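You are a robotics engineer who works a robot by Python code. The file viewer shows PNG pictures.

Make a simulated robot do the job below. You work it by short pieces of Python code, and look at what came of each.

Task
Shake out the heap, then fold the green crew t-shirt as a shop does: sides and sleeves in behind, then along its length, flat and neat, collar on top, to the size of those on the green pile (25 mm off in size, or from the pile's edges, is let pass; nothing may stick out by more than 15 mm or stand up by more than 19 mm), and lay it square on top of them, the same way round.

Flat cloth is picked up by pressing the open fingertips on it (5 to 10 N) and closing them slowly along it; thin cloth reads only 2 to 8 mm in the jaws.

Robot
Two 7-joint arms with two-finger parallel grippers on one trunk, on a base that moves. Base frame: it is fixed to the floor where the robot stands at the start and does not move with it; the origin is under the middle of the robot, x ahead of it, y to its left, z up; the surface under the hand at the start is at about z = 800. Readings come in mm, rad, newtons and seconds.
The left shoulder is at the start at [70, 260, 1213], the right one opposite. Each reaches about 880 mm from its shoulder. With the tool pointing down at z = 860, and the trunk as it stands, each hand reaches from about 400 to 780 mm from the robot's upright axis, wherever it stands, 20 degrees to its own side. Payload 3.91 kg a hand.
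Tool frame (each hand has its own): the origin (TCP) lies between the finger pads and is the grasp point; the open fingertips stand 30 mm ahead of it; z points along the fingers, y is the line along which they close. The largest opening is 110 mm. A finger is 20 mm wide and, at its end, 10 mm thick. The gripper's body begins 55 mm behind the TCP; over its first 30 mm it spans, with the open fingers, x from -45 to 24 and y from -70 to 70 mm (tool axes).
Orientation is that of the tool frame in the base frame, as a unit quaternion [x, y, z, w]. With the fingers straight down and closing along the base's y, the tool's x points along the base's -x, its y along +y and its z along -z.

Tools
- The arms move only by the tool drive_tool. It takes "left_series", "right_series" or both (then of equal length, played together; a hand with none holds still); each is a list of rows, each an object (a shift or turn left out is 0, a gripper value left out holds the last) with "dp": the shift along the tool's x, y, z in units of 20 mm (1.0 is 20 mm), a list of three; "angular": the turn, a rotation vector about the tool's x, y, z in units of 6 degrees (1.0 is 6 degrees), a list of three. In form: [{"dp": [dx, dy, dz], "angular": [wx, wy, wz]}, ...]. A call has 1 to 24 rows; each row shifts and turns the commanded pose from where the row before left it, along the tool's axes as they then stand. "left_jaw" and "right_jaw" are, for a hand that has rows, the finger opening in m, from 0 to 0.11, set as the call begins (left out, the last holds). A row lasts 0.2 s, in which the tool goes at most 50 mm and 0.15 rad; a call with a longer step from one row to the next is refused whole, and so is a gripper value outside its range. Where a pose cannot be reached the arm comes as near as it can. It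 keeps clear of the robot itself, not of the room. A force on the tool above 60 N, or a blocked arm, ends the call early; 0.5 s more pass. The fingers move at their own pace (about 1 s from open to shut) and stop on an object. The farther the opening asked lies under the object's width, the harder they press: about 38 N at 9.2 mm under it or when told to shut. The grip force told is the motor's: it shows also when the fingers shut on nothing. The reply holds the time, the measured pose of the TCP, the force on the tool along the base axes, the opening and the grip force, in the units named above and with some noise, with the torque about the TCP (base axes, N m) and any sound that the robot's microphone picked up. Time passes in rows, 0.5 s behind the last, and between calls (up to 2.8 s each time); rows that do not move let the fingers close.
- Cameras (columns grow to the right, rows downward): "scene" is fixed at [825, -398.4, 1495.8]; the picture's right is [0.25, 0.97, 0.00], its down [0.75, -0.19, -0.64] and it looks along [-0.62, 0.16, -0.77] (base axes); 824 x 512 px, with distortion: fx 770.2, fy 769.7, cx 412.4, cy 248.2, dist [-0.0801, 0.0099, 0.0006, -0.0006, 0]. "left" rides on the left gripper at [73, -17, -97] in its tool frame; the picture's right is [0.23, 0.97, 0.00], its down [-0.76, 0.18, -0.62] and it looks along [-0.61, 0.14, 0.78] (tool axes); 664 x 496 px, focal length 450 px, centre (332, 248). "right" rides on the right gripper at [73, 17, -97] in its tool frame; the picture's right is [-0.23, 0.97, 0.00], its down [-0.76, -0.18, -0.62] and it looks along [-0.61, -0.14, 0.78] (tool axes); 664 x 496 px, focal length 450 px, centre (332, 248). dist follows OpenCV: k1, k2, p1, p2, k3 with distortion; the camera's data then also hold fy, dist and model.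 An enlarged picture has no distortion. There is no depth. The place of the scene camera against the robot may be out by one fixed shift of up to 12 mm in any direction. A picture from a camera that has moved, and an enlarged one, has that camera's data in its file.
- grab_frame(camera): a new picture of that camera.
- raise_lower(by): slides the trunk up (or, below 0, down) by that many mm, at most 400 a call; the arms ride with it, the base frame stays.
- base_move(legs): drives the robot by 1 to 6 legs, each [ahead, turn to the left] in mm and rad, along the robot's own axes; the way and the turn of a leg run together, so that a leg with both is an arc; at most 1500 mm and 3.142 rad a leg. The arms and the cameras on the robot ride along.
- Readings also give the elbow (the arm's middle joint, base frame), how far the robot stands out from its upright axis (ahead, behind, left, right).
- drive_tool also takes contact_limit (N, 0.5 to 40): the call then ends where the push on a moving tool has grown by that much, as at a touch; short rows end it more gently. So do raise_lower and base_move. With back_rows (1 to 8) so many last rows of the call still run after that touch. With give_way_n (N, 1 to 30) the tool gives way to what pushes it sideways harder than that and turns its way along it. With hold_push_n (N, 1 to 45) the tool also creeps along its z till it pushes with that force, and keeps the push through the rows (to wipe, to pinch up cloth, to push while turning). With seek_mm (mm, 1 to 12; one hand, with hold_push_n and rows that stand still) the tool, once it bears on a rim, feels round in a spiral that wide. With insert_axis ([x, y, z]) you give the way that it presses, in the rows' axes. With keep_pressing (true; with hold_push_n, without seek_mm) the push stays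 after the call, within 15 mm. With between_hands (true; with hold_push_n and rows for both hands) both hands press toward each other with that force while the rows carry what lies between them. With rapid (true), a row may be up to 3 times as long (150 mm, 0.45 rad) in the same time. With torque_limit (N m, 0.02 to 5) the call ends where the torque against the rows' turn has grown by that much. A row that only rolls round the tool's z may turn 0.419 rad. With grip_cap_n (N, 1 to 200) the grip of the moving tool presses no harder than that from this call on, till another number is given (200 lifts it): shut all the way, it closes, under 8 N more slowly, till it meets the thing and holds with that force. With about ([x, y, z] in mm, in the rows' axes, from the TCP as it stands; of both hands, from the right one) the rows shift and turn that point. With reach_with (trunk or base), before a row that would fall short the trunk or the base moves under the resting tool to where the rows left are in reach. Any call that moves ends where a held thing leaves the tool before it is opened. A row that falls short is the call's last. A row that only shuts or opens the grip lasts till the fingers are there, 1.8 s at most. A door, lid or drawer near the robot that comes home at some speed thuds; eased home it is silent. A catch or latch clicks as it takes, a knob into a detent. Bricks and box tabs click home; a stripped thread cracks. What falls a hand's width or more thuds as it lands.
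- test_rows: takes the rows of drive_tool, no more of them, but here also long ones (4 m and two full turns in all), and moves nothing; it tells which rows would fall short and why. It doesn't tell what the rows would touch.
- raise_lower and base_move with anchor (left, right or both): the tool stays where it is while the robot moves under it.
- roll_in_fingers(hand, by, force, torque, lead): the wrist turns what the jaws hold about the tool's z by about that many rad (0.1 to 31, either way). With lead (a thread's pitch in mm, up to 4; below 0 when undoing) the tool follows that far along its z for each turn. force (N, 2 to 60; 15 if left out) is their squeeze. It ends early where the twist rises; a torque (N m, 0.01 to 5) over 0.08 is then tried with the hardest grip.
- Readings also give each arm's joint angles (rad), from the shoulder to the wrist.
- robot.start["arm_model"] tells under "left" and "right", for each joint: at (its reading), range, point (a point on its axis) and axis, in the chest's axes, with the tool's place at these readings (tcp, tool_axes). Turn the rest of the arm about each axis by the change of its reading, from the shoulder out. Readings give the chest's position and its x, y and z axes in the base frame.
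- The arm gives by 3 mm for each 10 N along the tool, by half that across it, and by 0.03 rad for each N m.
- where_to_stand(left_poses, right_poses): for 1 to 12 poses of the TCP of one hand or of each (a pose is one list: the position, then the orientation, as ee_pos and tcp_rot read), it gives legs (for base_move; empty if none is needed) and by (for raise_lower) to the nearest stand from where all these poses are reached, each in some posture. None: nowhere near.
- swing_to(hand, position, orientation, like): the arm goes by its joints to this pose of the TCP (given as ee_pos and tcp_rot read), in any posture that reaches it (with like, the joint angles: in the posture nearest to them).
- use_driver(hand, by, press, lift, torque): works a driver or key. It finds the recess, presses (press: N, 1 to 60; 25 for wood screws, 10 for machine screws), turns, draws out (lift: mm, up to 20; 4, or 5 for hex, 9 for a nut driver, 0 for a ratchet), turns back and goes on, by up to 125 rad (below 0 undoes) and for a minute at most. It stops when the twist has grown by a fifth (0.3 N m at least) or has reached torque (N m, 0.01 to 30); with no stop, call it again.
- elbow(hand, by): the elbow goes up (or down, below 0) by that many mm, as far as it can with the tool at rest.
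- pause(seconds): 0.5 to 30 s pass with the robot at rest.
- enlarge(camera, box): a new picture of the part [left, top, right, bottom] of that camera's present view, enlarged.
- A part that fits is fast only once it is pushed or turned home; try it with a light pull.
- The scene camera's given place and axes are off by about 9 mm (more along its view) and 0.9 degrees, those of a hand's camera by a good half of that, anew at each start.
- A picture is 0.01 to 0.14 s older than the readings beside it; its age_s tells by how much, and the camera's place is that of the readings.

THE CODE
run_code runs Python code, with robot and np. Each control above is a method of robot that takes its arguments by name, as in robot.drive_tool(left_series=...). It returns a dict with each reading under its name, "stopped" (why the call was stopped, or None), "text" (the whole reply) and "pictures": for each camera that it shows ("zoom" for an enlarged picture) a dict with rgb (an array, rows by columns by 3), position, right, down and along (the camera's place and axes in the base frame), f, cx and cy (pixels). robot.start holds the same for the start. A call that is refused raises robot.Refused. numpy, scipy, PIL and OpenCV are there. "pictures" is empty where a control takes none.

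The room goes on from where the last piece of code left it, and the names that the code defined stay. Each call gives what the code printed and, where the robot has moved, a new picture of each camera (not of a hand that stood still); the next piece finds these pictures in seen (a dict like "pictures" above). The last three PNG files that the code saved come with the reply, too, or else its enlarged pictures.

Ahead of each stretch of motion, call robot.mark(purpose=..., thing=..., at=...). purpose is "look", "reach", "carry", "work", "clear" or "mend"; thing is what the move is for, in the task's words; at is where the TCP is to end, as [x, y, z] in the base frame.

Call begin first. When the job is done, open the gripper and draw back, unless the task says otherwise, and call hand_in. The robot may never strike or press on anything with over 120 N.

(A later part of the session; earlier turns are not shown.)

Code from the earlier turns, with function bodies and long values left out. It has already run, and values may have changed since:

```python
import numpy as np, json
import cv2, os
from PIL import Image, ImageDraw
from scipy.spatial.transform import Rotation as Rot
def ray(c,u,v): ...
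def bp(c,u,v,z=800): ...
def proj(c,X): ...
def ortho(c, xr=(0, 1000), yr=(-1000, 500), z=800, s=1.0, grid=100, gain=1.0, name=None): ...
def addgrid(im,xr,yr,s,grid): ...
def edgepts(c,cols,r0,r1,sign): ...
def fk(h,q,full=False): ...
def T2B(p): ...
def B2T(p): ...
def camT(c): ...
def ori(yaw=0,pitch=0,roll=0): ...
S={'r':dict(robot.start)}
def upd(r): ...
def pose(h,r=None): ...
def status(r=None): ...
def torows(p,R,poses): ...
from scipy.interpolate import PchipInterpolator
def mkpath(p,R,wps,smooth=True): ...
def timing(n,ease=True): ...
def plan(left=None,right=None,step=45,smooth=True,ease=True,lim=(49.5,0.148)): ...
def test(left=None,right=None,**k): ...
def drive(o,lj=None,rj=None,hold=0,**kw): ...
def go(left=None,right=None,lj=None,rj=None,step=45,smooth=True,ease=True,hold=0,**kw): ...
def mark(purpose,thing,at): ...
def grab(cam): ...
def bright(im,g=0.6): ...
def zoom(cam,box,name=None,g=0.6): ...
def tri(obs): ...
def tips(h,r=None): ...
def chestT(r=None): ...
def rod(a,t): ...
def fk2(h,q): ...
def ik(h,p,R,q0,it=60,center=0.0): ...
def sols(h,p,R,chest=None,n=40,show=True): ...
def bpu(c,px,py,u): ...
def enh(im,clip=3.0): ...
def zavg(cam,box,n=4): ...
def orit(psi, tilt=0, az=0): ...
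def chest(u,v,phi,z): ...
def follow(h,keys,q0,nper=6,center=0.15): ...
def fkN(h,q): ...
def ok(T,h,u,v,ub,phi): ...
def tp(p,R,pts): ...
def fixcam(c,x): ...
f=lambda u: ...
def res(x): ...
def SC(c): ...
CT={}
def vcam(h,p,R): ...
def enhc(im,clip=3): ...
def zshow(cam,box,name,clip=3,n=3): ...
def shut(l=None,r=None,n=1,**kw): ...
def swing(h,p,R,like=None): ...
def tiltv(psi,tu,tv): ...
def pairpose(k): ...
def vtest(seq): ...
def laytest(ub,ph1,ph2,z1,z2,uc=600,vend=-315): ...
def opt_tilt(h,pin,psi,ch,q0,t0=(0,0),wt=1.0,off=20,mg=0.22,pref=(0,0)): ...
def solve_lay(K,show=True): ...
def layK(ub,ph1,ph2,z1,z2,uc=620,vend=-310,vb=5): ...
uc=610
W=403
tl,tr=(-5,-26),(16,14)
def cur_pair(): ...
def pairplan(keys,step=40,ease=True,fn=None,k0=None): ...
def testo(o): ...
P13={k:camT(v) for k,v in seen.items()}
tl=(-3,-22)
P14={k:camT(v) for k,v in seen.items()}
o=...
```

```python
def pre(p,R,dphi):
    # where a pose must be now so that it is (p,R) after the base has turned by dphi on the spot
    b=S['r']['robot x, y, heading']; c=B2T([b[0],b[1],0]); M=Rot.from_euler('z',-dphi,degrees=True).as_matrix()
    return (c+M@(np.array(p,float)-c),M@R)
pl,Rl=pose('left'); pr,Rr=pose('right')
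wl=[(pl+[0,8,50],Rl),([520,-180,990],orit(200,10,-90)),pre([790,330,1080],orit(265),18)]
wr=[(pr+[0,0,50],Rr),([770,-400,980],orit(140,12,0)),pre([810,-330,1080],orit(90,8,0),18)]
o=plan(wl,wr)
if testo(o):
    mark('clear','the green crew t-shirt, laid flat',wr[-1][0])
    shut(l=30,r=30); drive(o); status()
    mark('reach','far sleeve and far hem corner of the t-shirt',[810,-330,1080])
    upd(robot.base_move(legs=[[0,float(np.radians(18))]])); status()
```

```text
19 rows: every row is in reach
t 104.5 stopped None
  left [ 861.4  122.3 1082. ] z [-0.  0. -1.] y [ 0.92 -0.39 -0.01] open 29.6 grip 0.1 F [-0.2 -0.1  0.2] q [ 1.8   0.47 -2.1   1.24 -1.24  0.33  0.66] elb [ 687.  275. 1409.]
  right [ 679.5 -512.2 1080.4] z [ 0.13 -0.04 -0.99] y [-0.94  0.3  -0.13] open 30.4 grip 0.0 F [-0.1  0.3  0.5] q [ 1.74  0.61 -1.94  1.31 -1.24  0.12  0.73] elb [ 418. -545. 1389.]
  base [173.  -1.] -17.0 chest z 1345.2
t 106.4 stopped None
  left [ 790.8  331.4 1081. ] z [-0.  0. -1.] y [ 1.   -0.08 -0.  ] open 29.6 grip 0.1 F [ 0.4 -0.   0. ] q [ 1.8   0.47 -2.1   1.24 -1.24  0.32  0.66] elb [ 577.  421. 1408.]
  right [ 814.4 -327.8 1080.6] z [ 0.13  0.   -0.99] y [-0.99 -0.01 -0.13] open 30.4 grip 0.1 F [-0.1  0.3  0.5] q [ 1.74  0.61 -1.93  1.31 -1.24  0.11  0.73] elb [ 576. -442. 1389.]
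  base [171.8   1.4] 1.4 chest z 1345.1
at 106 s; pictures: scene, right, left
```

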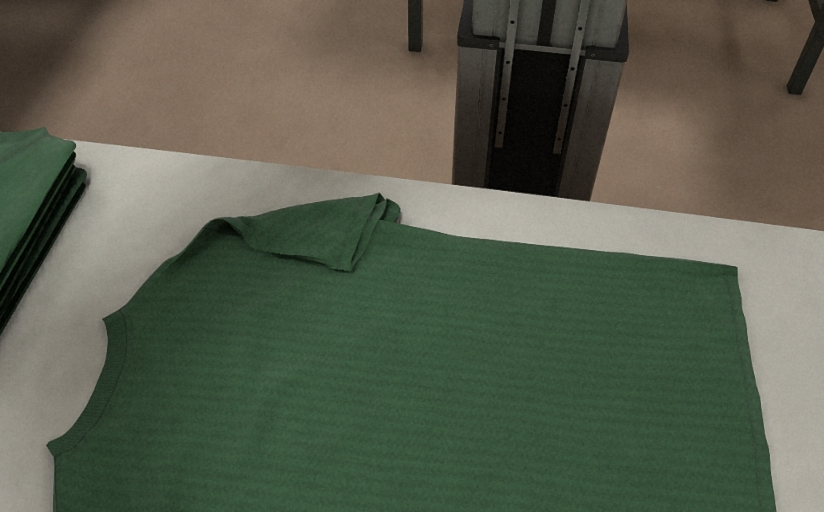

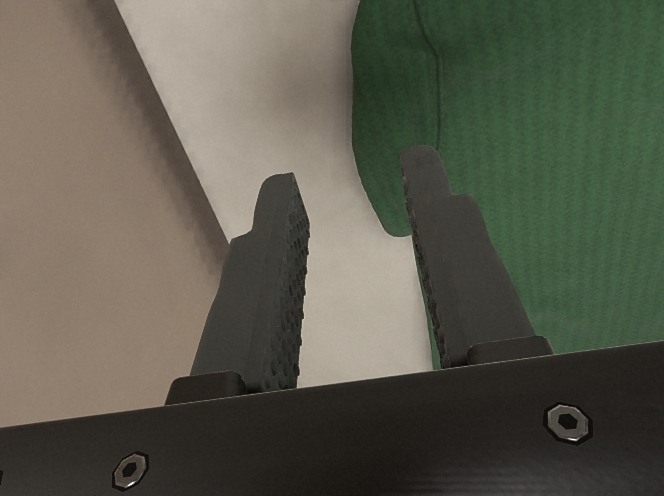

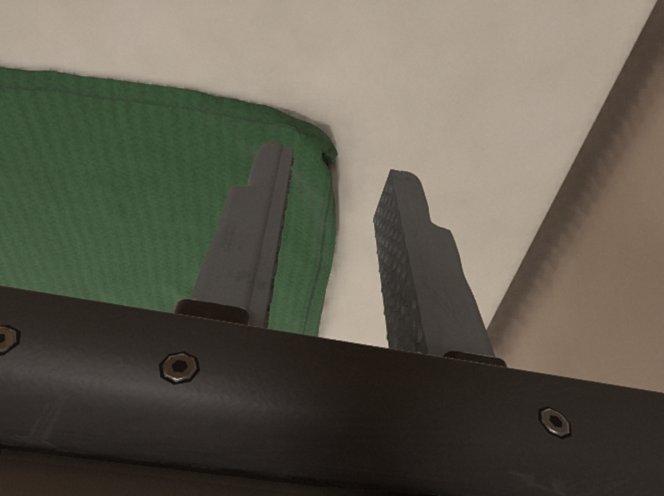

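```python
def seenT():
    d={k:camT(v) for k,v in seen.items()}
    if 'scene' in d: d['scene']=SC(d['scene'])
    return d
def handmask(h,opening):
    # pixels of a hand camera that the gripper hides
    m=np.zeros((496,664),np.uint8); c={**CT[h],'f':450.1,'cx':332.,'cy':248.}
    for s in (-1,1):
        pts=np.array([[x,s*(opening/2+y),z] for x in (-13,13) for y,z in ((-3,33),(13,33),(20,0),(-3,-50),(24,-50))])
        cv2.fillConvexPoly(m,cv2.convexHull(proj(c,pts).astype(np.int32)),1)
    poly=[(0,280),(664,385),(664,496),(0,496)] if h=='left' else [(0,420),(664,335),(664,496),(0,496)]
    cv2.fillConvexPoly(m,np.array(poly,np.int32),1); return m
def mosaic(views,xr,yr,z=805,s=1.0,grid=50,name='a.png',gain=1.6):
    out=None
    for c,h,op in views:
        c=dict(c); rgb=c['rgb'].copy()
        if h: rgb[handmask(h,op)>0]=(0,0,60)
        c['rgb']=rgb; im=ortho(c,xr,yr,z,s,grid=0); bad=(im[...,0]<6)&(im[...,1]<6)&(im[...,2]>40); bad=cv2.dilate(bad.astype(np.uint8),np.ones((3,3)))>0
        if out is None: out=im; empty=bad
        else: out[empty&~bad]=im[empty&~bad]; empty&=bad
    out=bright(out,1/gain)
    if grid: out=addgrid(out,xr,yr,s,grid)
    Image.fromarray(out).save(name); return out
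P15=seenT()
_=mosaic([(P15['scene'],None,0),(P15['right'],'right',30),(P15['left'],'left',30)],(240,1040),(-480,420),s=1.15)
z15=zshow('scene',[160,170,440,300],'b.png'); z15r=zshow('right',[300,0,520,260],'c.png')
```

```text
at 106 s; pictures: a.png, b.png, c.png
```

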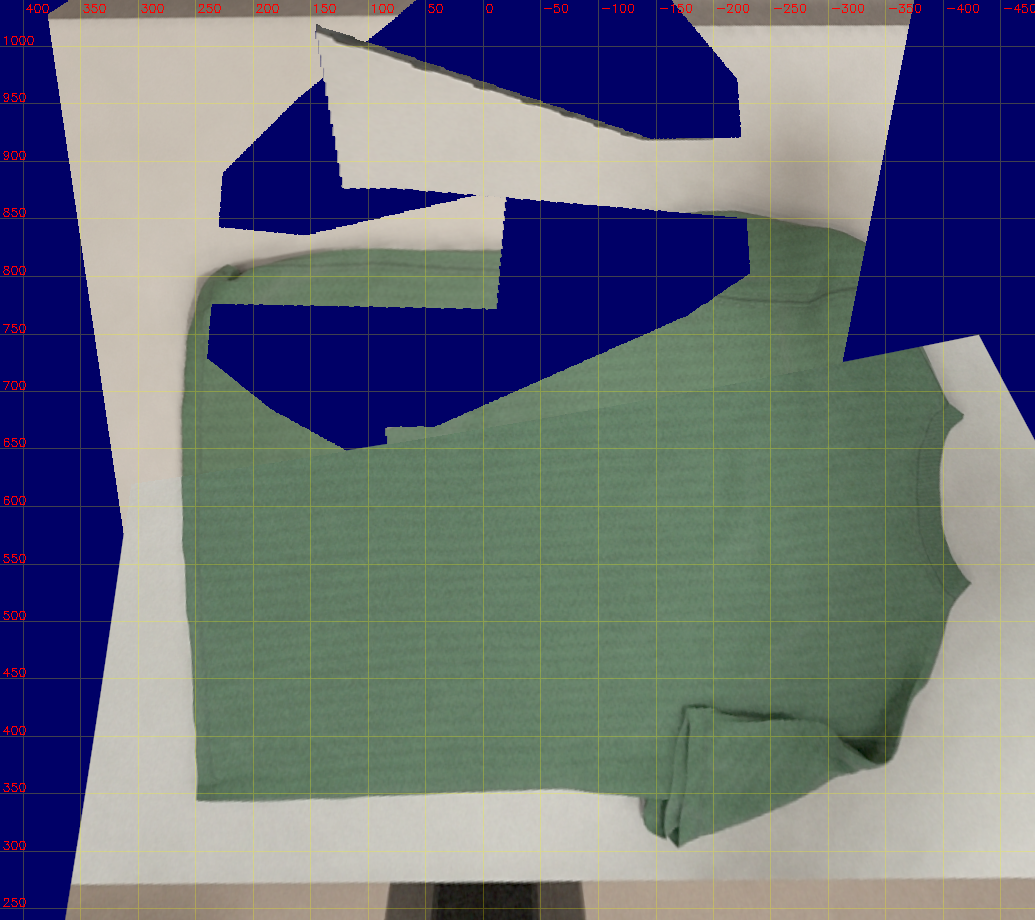

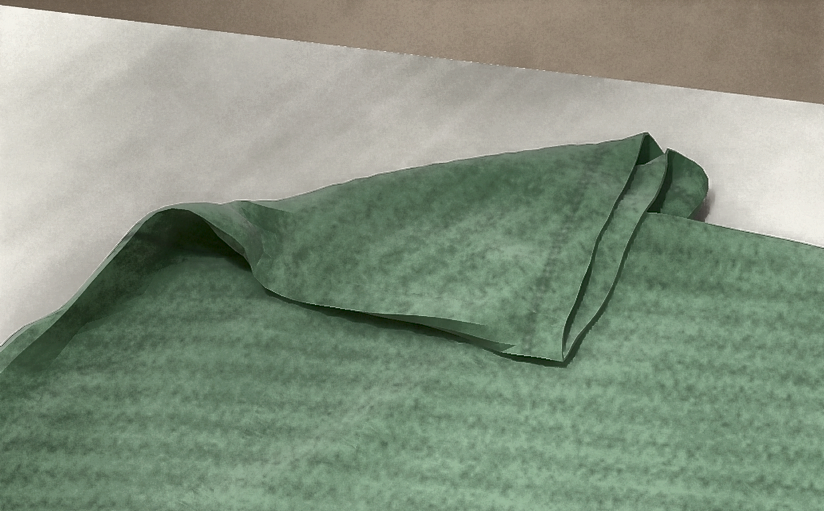

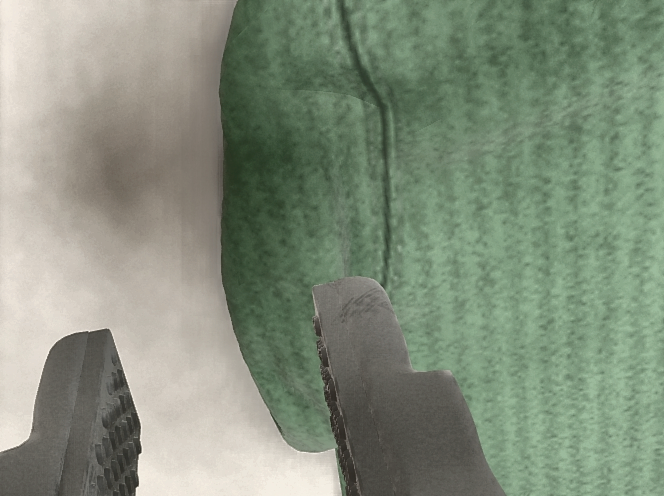

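```python
print(np.round(bp(P15['right'],[395,352,357,410],[236,100,10,236],810)))
mark('reach','far sleeve and far hem corner of the t-shirt',[838,-245,835])
upd(robot.raise_lower(by=-95))
wl=[([803,250,900],orit(270))]; wr=[([842,-255,900],orit(90))]
o=plan(wl,wr)
if testo(o): drive(o,lj=36,rj=40); status()
```

```text
[[ 832. -114.  810.]
 [ 848. -262.  810.]
 [ 831. -328.  810.]
 [ 817. -112.  810.]]
3 rows: every row is in reach
t 109.3 stopped None
  left [803.2 249.4 899.8] z [-0. -0. -1.] y [ 1. -0. -0.] open 35.6 grip 0.1 F [ 0.3 -0.3  0.3] q [ 1.6   0.29 -2.05  1.08 -1.16  0.24  0.81] elb [ 606.  356. 1247.]
  right [ 842.3 -254.1  899.3] z [ 0.  0. -1.] y [-1. -0. -0.] open 40.4 grip 0.1 F [0.1 0.5 0.4] q [ 1.55  0.27 -2.01  0.81 -1.22  0.29  0.61] elb [ 622. -320. 1230.]
  base [171.7   1.3] 1.4 chest z 1250.3
at 109 s; pictures: scene, right, left
```

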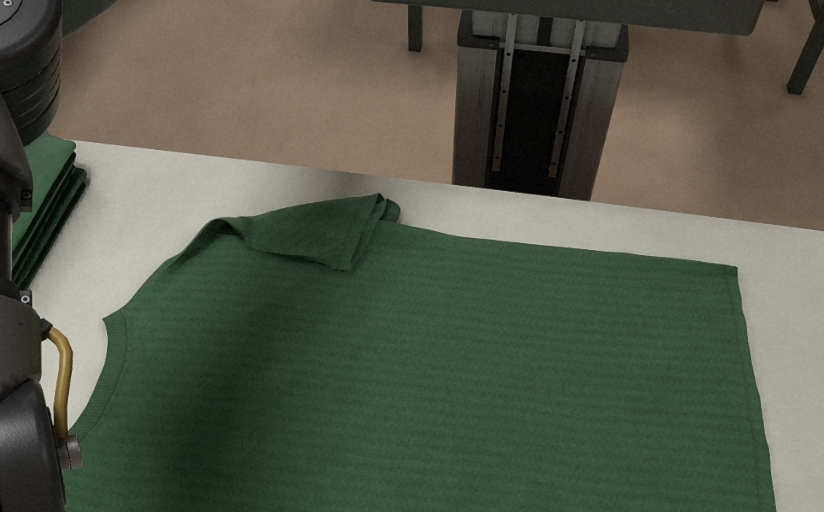

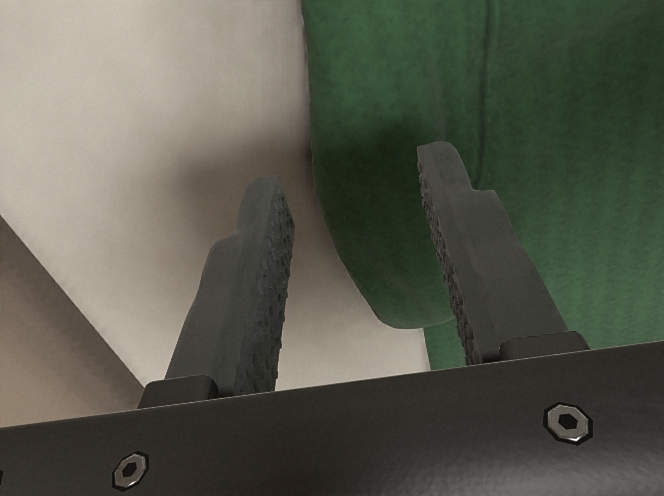

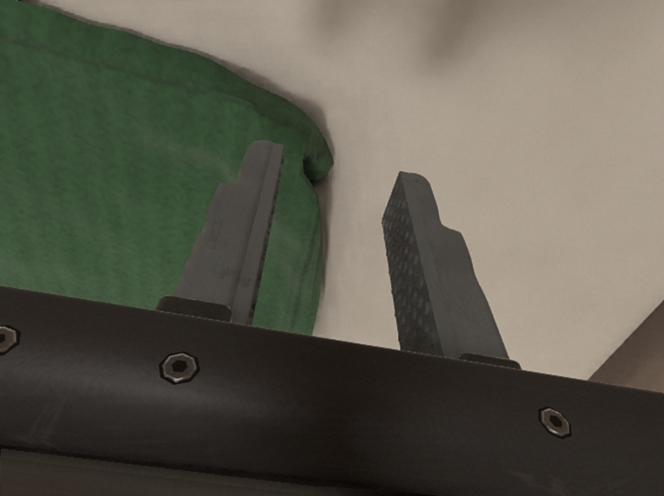

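```python
P16=seenT()
z16=zshow('left',[130,20,400,260],'a.png',clip=2)
print('dimple',tri([(P16['left'],305,165),(P15['left'],324,156)]),'tip',tri([(P16['left'],333,165),(P15['left'],337,153)]))
print('sleeve end',tri([(P16['right'],400,328),(P15['right'],395,236)]),'seam kink',tri([(P16['right'],487,60),(P15['right'],439,55)]))
mosaic([(P16['left'],'left',36)],(720,860),(130,300),z=808,s=4,grid=20,name='b.png'); _=mosaic([(P16['right'],'right',40)],(720,900),(-340,-60),z=808,s=3,grid=20,name='c.png')
```

```text
dimple (array([801.1, 186.2, 740.7]), [1.0, 1.0]) tip (array([811.2, 216.5, 791.2]), [0.0, 0.0])
sleeve end (array([ 831. , -121.5,  819.5]), [0.4, 0.4]) seam kink (array([ 777.2, -274.2,  813.2]), [11.6, 11.6])
at 109 s; pictures: a.png, b.png, c.png
```

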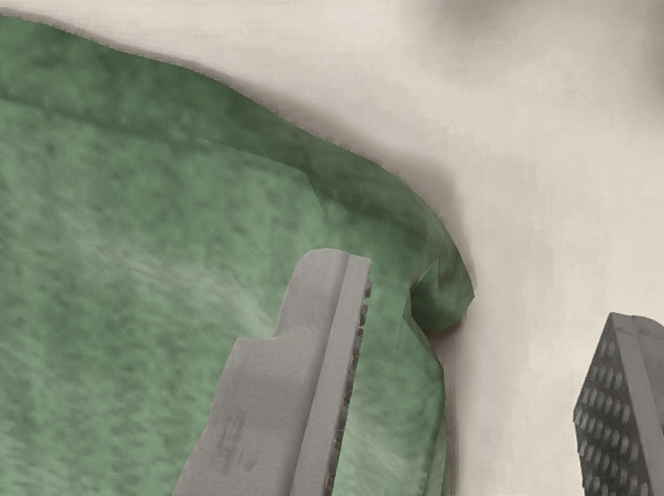

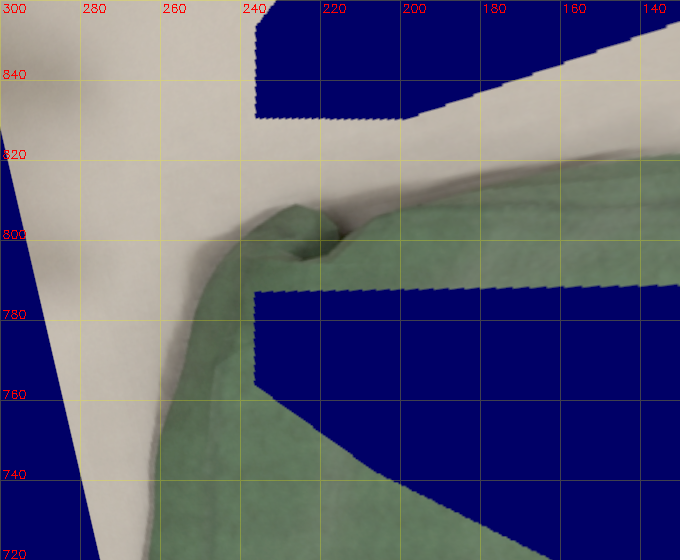

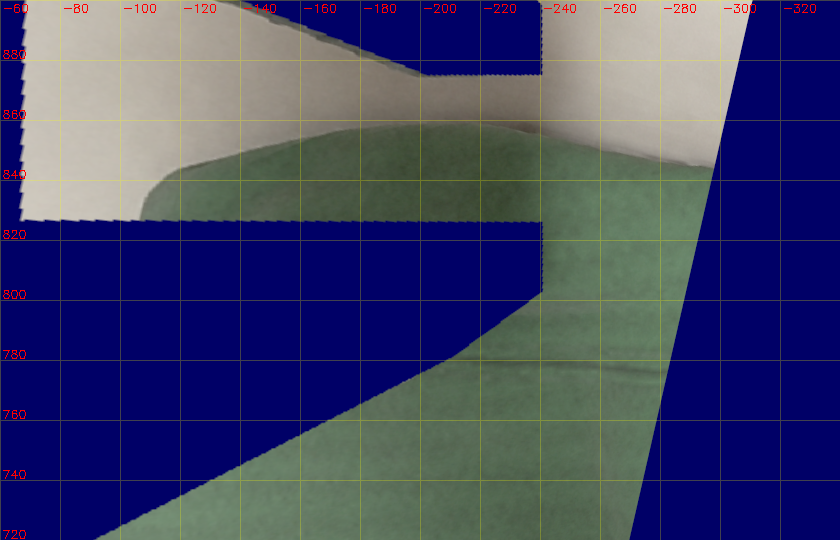

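```python
go(left=[([804,200,860],orit(270)),([804,197,842],orit(270))],right=[([842,-246,860],orit(90)),([842,-245,842],orit(90))],step=30)
def press(hands,f=6,n=6,jaw=None):
    a={h+'_series':[{'dp':[0,0,0]}]*n for h in hands}
    if jaw is not None: a.update({h+'_jaw':jaw/1000 for h in hands})
    r=upd(robot.drive_tool(**a,hold_push_n=f)); return r
r=press(['left','right']); print(r['text'][:300]); status()
```

```text
t: 112.1
left_ee_pos: [813.8, -153.4, 833.2]
left_tcp_rot: [0.84, 0.543, 0.001, -0.001]
left_wrist_force: [-0.4, -0.4, 5.5]
left_mean force: [-0.1, -0.44, 1.41]
left_moment: [0.11, 0.12, 0.01]
left_opening: 35.6
left_finger_force: 0.1
left_joint angles: [1.461, 0.138, -2.065, 0.888, -1.101, 0.222, 0
t 112.1 stopped None
  left [804.1 197.9 833.2] z [-0.  0. -1.] y [ 1.  0. -0.] open 35.6 grip 0.1 F [-0.2 -0.5  5.5] q [ 1.46  0.14 -2.06  0.89 -1.1   0.22  0.82] elb [ 611.  298. 1195.]
  right [ 841.9 -246.1  836.2] z [-0.  0. -1.] y [-1.    0.01  0.  ] open 40.2 grip 0.0 F [0.5 0.3 3.7] q [ 1.43  0.18 -2.06  0.63 -1.14  0.32  0.58] elb [ 620. -289. 1183.]
  base [171.8   1.4] 1.4 chest z 1250.5
at 112 s; pictures: scene, right, left
```

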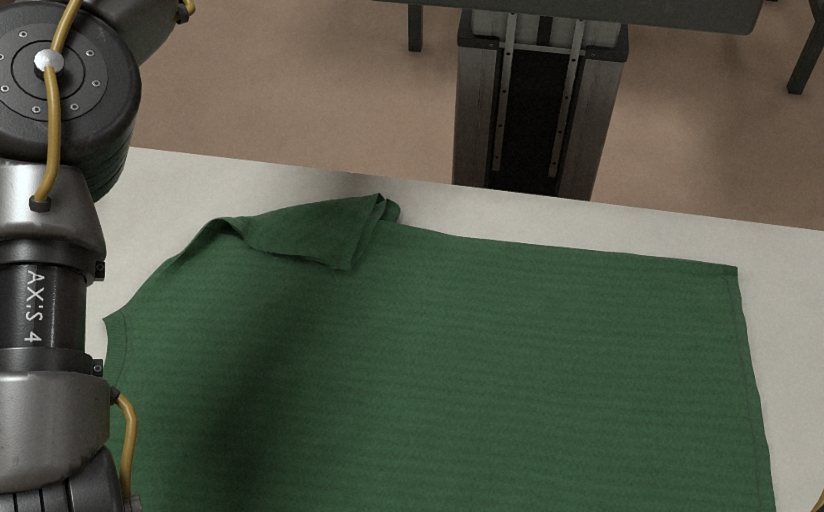

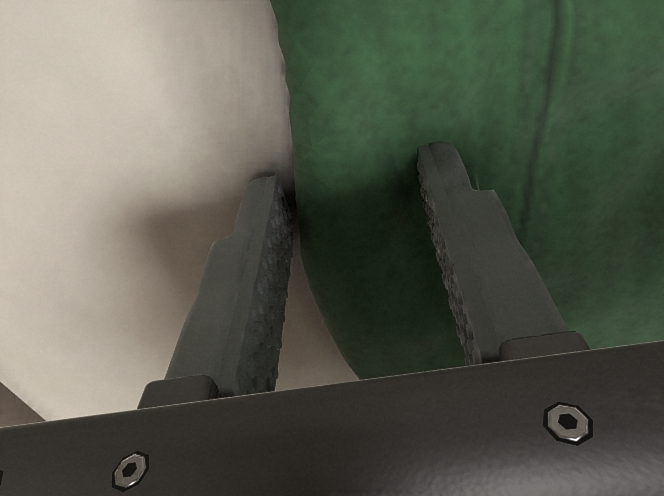

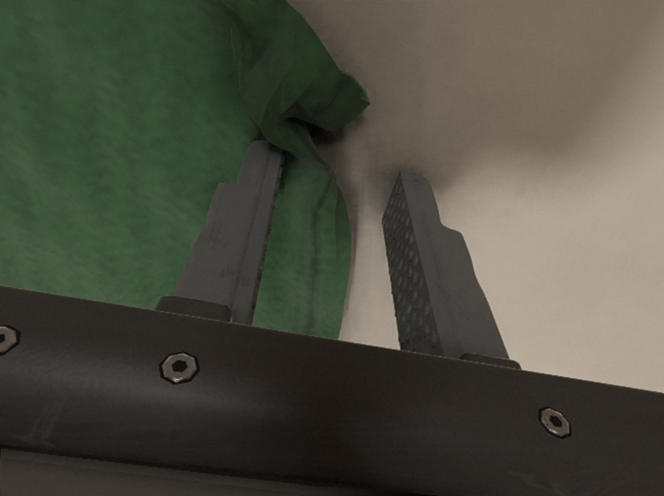

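```python
r=press(['left','right'],f=6,n=6,jaw=0); status()
```

```text
t 114.2 stopped None
  left [803.4 197.9 833.2] z [-0.  0. -1.] y [ 1.  0. -0.] open 2.4 grip 38.3 F [-0.8 -0.5  5.8] q [ 1.46  0.14 -2.07  0.88 -1.1   0.22  0.82] elb [ 612.  297. 1194.]
  right [ 840.9 -245.8  835.7] z [-0.  0. -1.] y [-1.    0.01  0.  ] open 3.6 grip 37.8 F [-1.4 -0.4  5.8] q [ 1.43  0.18 -2.06  0.63 -1.14  0.32  0.58] elb [ 620. -289. 1182.]
  base [171.8   1.4] 1.4 chest z 1250.3
at 114 s; pictures: scene, right, left
```

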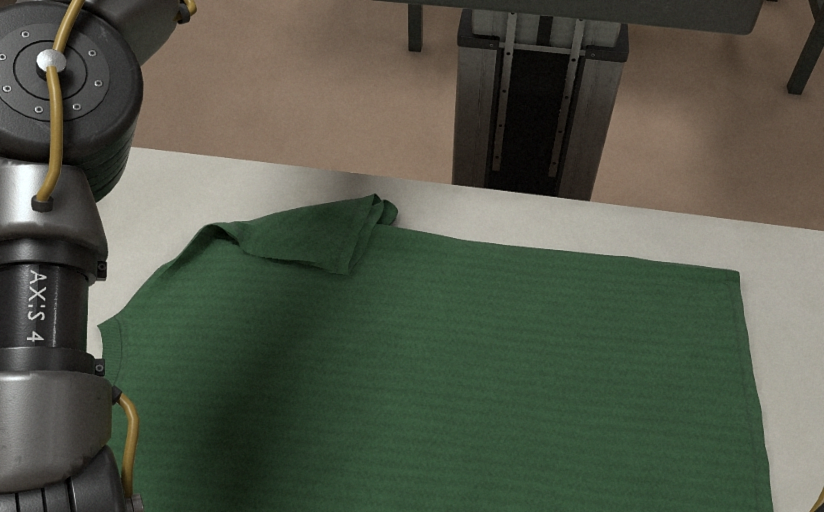

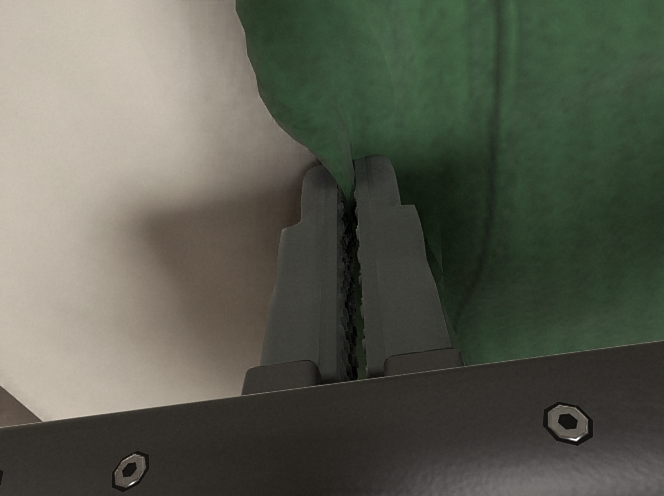

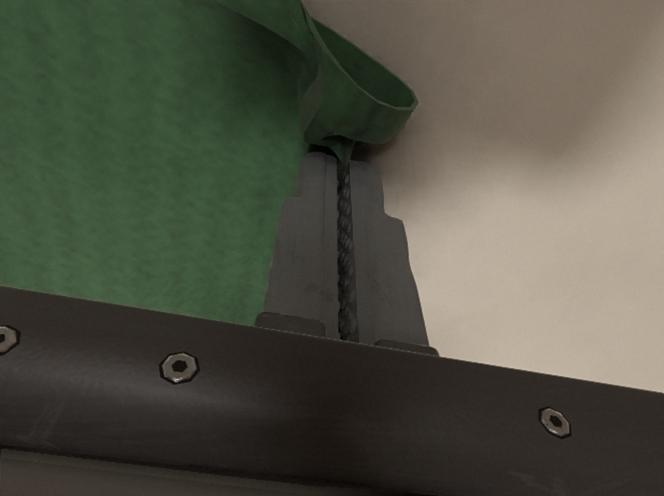

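```python
def tipP(u,v,h,psi,tu=0,tv=0):
    R=tiltv(psi,tu+1e-6,tv); return (np.array([u,v,802.+h])-30*R[:,2],R)
def keyplan(left=None,right=None,n=None,step=25,ease=True):
    # keys: (u,v,height of the fingertips over the table,heading,lean u,lean v); both hands pass their keys together
    Ks={}
    for h,ks in (('left',left),('right',right)):
        if ks is None: continue
        p,R=pose(h); t=p+30*R[:,2]; z=R[:,2]; a=np.degrees(np.arccos(np.clip(-z[2],-1,1))); nn=np.hypot(z[0],z[1])+1e-9; tu,tv=a*z[0]/nn,a*z[1]/nn
        M=tiltv(0,tu+1e-6,tv).T@R; psi=-np.degrees(np.arctan2(M[1,0],M[0,0])); psi+=360*round((ks[0][3]-psi)/360)
        Ks[h]=np.array([[t[0],t[1],t[2]-802,psi,tu,tv]]+[list(k)+[0]*(6-len(k)) for k in ks],float)
    m=len(next(iter(Ks.values())))
    d=[max(max(np.linalg.norm(tipP(*K[i+1])[0]-tipP(*K[i])[0]),np.linalg.norm(K[i+1,:3]-K[i,:3]),min(step,45)/0.135*Rot.from_matrix(tipP(*K[i])[1].T@tipP(*K[i+1])[1]).magnitude(),1) for K in Ks.values()) for i in range(m-1)]
    s=np.r_[0,np.cumsum(d)]; F={h:PchipInterpolator(s/s[-1],K) for h,K in Ks.items()}; n=n or int(np.ceil(s[-1]/step))
    while True:
        o={h:torows(*pose(h),[tipP(*f(t)) for t in timing(n,ease)]) for h,f in F.items()}
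        if all(np.linalg.norm(r['dp'])*20<=min(49.5,step*1.2) and np.linalg.norm(r['angular'])*np.radians(6)<=0.148 for rs in o.values() for r in rs): return o
        n+=1
c=seenT()['scene']; print(np.round(bp(c,[98,45,738],[325,451,271],805)))
o=keyplan(left=[(790,197,28,270,3),(770,196,52,270,8),(752,194,66,270,12)],right=[(818,-245,55,90,3),(772,-243,120,90,8),(735,-240,165,90,12)])
if testo(o):
    mark('work','fold the far side and sleeve in behind',[640,-245,850])
    drive(o); status()
```

```text
[[ 542. -425.  805.]
 [ 686. -416.  805.]
 [ 351.  250.  805.]]
9 rows: every row is in reach
t 116.5 stopped None
  left [746.9 193.6 894.5] z [ 0.21  0.   -0.98] y [ 0.98 -0.    0.21] open 2.4 grip 38.3 F [ 0.5 -0.6 -0.3] q [ 1.57  0.39 -1.93  1.6  -1.13 -0.2   1.18] elb [ 596.  389. 1240.]
  right [ 730.2 -240.5  993.6] z [ 0.21 -0.   -0.98] y [-0.98 -0.   -0.21] open 3.6 grip 38.1 F [-0.3  0.1  0.3] q [ 1.8   0.61 -1.92  1.85 -1.24 -0.08  1.24] elb [ 572. -443. 1312.]
  base [171.8   1.4] 1.4 chest z 1250.0
at 117 s; pictures: scene, right, left
```

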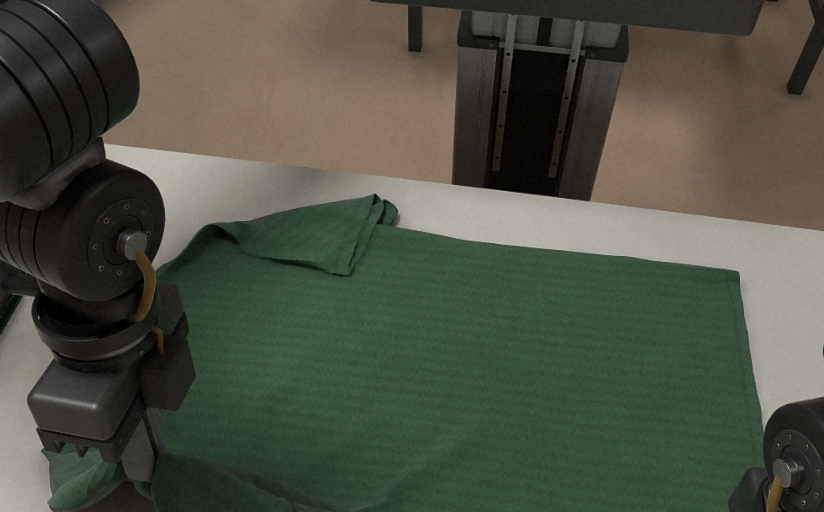

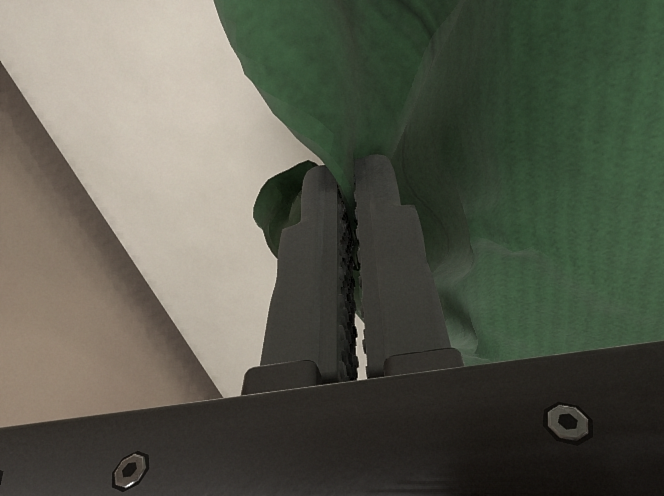

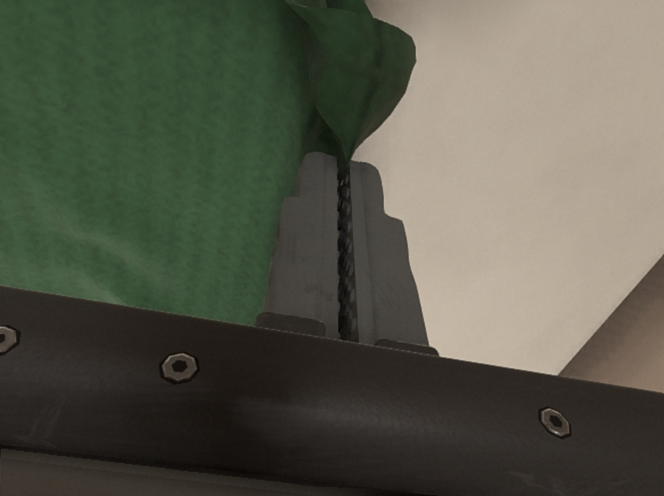

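```python
o=keyplan(left=[(755,195,58,270,14),(752,196,54,270,16),(735,196,52,270,24),(712,197,38,270,32),(696,197,17,270,35)],
          right=[(757,-242,130,90,14),(768,-244,95,90,16),(738,-245,85,90,24),(692,-245,60,90,32),(660,-245,24,90,35)],step=22)
if testo(o): drive(o); status()
```

```text
11 rows: every row is in reach
t 120.1 stopped None
  left [678.4 197.5 842.3] z [ 0.57  0.   -0.82] y [0.82 0.   0.57] open 2.2 grip 37.8 F [ 0.2 -0.5 -0.5] q [ 1.41  0.46 -2.06  1.99 -0.99 -0.96  1.39] elb [ 579.  415. 1180.]
  right [ 642.6 -245.2  850.7] z [ 0.57  0.   -0.82] y [-0.82 -0.   -0.57] open 3.6 grip 37.5 F [-0.   0.5  1. ] q [ 1.4   0.7  -2.08  2.17 -0.94 -1.05  1.3 ] elb [ 553. -470. 1183.]
  base [171.8   1.4] 1.4 chest z 1250.6
at 120 s; pictures: scene, right, left
```

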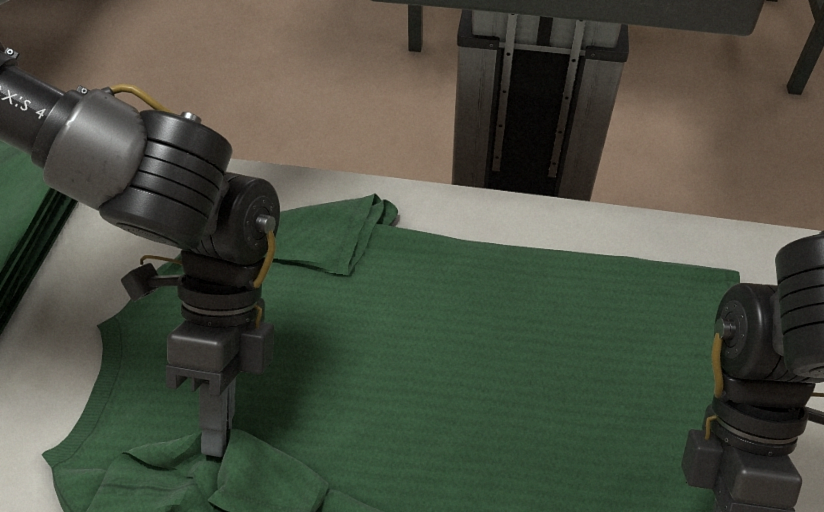

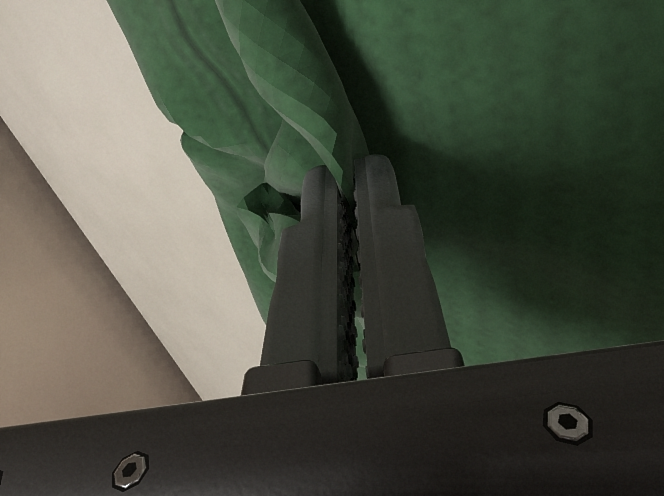

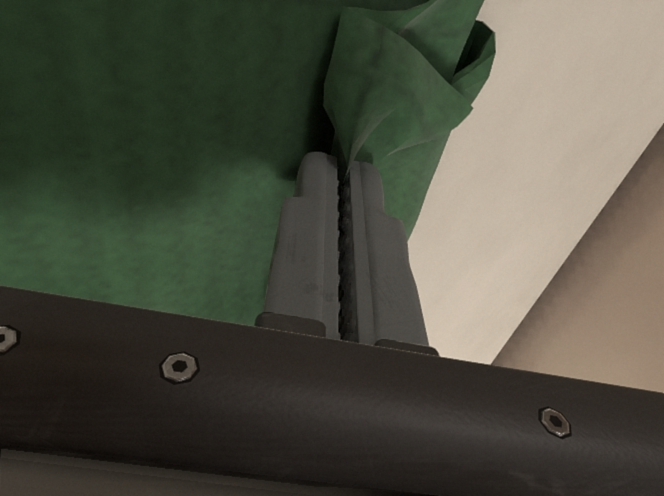

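```python
P18=seenT()
print('right',np.round(bp(P18['right'],[108,150,182,215,262],[0,88,128,205,318],808)))
print('left',np.round(bp(P18['left'],[483,440,410,496,470],[0,155,240,40,110],808)))
z18=zshow('left',[290,0,520,180],'a.png',clip=2); z18r=zshow('right',[100,0,400,330],'b.png',clip=2); z18s=zshow('scene',[30,400,400,512],'c.png',clip=2)
```

```text
right [[ 769. -304.  808.]
 [ 769. -267.  808.]
 [ 758. -248.  808.]
 [ 760. -204.  808.]
 [ 767. -112.  808.]]
left [[747. 256. 808.]
 [758. 198. 808.]
 [763. 151. 808.]
 [763. 244. 808.]
 [766. 218. 808.]]
at 120 s; pictures: a.png, b.png, c.png
```

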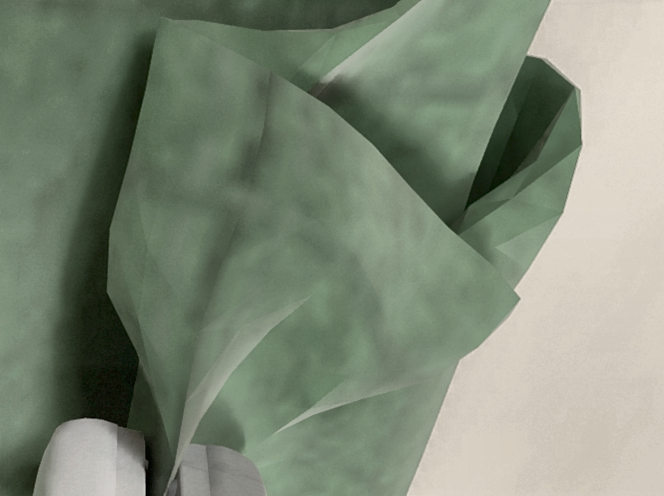

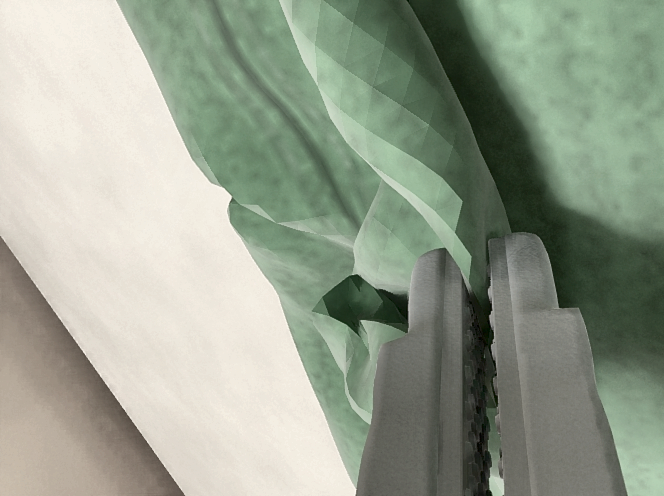

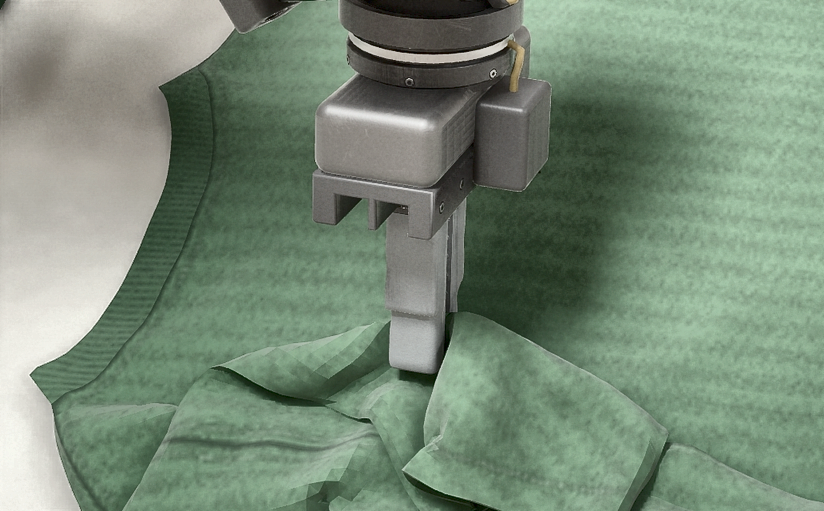

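```python
o=keyplan(left=[(680,197,20,270,35),(664,197,14,270,35)],right=[(640,-245,27,90,35),(622,-245,20,90,35)],step=15)
drive(o); P19a={k:grab(k) for k in ('left','right')}
print('right',np.round(bp(P19a['right'],[108,182],[0,128],808)))
mark('clear','far flap of the t-shirt',[660,-300,1000])
shut(l=26,r=30)
o=keyplan(left=[(650,197,45,270,30),(700,250,150,270,5)],right=[(608,-245,50,90,30),(690,-320,170,90,5)],step=40)
drive(o,lj=60,rj=80); status()
```

```text
right [[ 724. -304.  808.]
 [ 714. -251.  808.]]
t 124.6 stopped None
  left [696.2 250.7 981.9] z [ 0.09 -0.01 -1.  ] y [ 1.   -0.    0.09] open 60.2 grip 0.2 F [-0.  -0.4 -0.1] q [ 1.81  0.56 -1.98  1.85 -1.21  0.04  1.25] elb [ 563.  447. 1318.]
  right [ 687.  -319.7 1002.7] z [ 0.09  0.   -1.  ] y [-1.   -0.   -0.09] open 79.6 grip 0.0 F [-0.5 -0.   0.4] q [ 1.9   0.8  -2.02  1.93 -1.25  0.06  1.12] elb [ 525. -501. 1327.]
  base [171.7   1.3] 1.4 chest z 1249.8
at 125 s; pictures: scene, right, left
```

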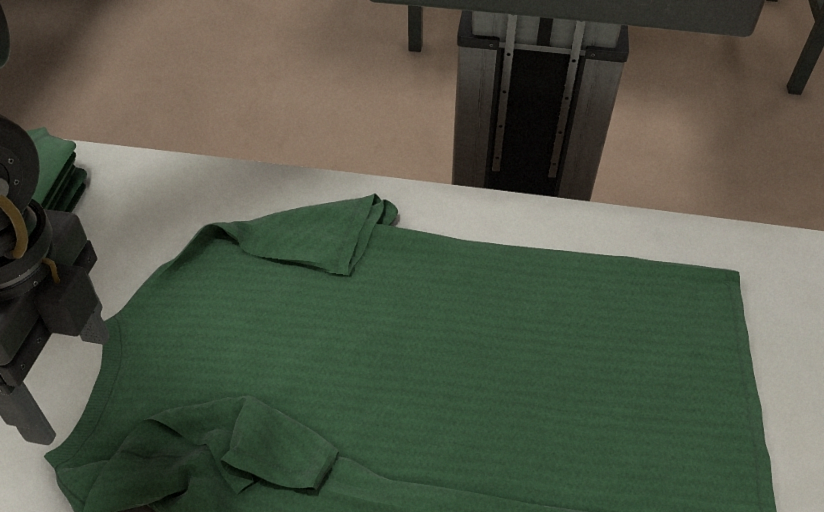

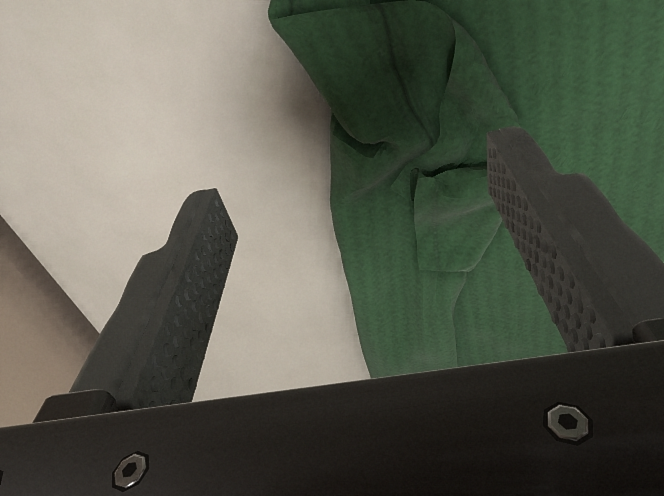

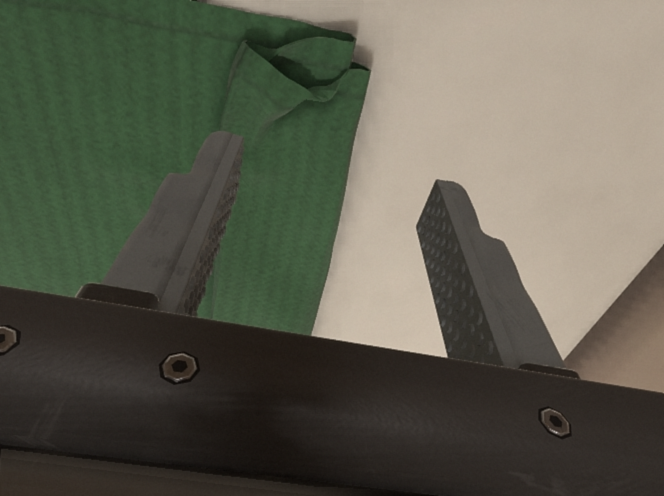

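```python
P20=seenT()
z20l=zshow('left',[200,0,400,150],'a.png',clip=2); z20r=zshow('right',[250,0,560,290],'b.png',clip=2); z20s=zshow('scene',[40,370,370,512],'c.png',clip=2)
```

```text
at 125 s; pictures: a.png, b.png, c.png
```

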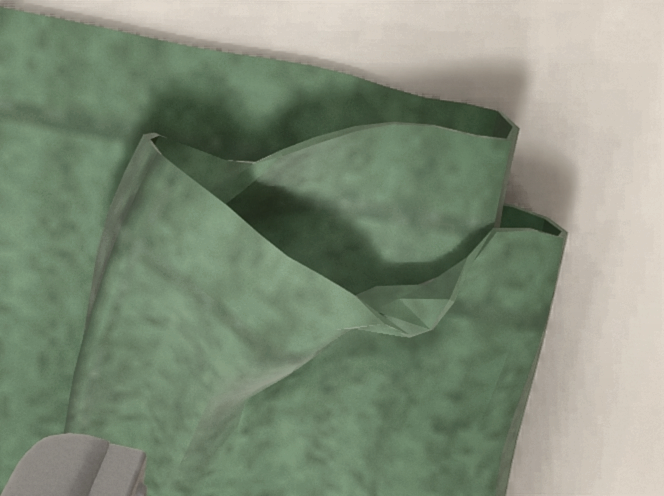

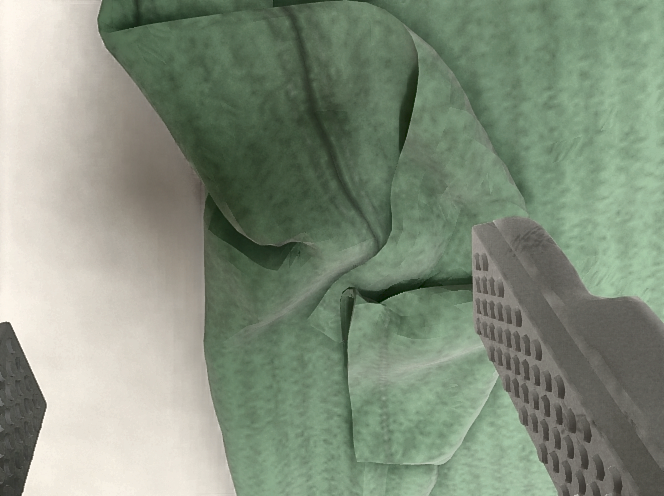

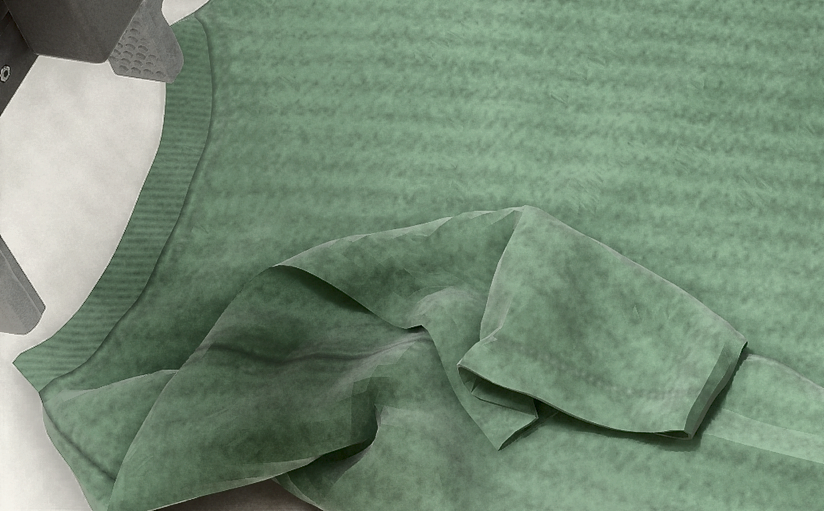

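```python
_=mosaic([(P20['right'],'right',80),(P20['scene'],None,0)],(560,820),(-440,-40),z=812,s=2.4,grid=20,name='a.png')
_=mosaic([(P20['left'],'left',60)],(600,800),(60,300),z=808,s=3.2,grid=20,name='b.png')
```

```text
at 125 s; pictures: a.png, b.png
```

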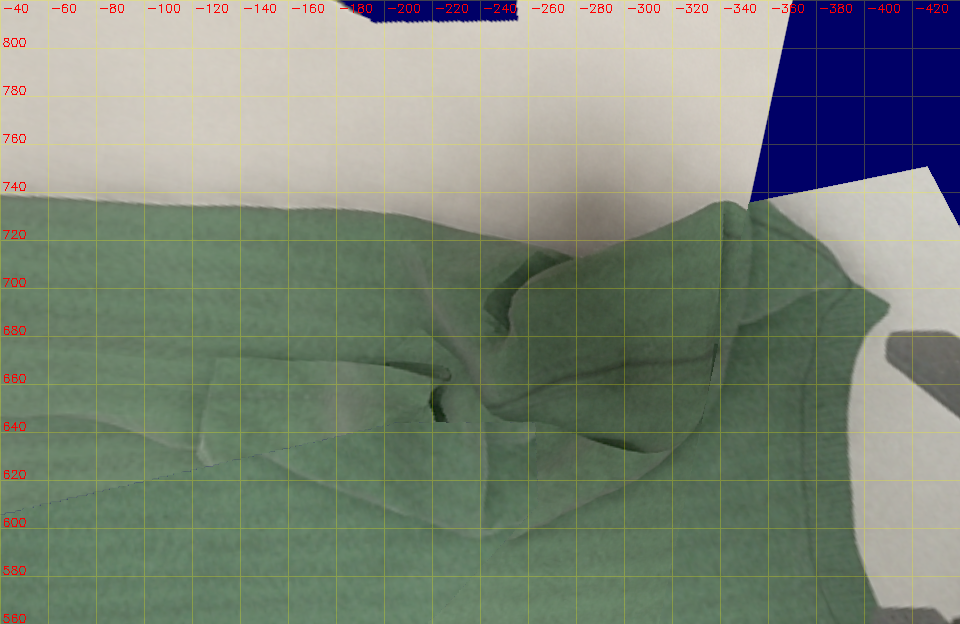

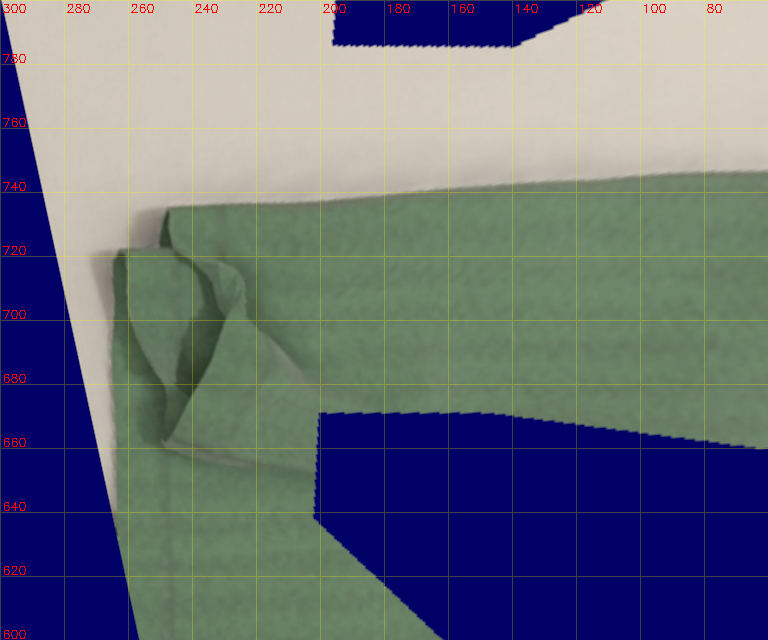

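```python
for n,a,b in [('cuff fold',(348,290),(460,368)),('top corner?',(310,320),(500,448)),('low corner',(356,460),(692,436)),('underarm fold',(438,463),(745,343)),('seam end',(385,243),(425,335)),('dimple',(290,245),(378,420)),('shoulder fold',(415,40),(278,266)),('shoulder pt',(292,8),(205,345))]:
    print(n,tri([(z20r,*a),(z20s,*b)]))
z21r=zshow('right',[360,110,500,230],'a.png',clip=3,n=4); z21s=zshow('scene',[190,425,290,505],'b.png',clip=3,n=4)
```

```text
cuff fold (array([ 667.8, -236.8,  826.4]), [4.2, 4.2])
top corner? (array([ 687.1, -216.8,  810.6]), [6.0, 6.0])
low corner (array([ 675.7, -146. ,  825.2]), [5.9, 5.9])
underarm fold (array([ 637.8, -136.4,  823.5]), [5.0, 5.0])
seam end (array([ 654.2, -254.3,  824.1]), [6.6, 6.6])
dimple (array([ 689.1, -259.7,  823.4]), [6.2, 6.2])
shoulder fold (array([ 637.2, -321.7,  820.1]), [4.9, 4.9])
shoulder pt (array([ 673.1, -338. ,  816.3]), [3.2, 3.2])
at 125 s; pictures: a.png, b.png
```

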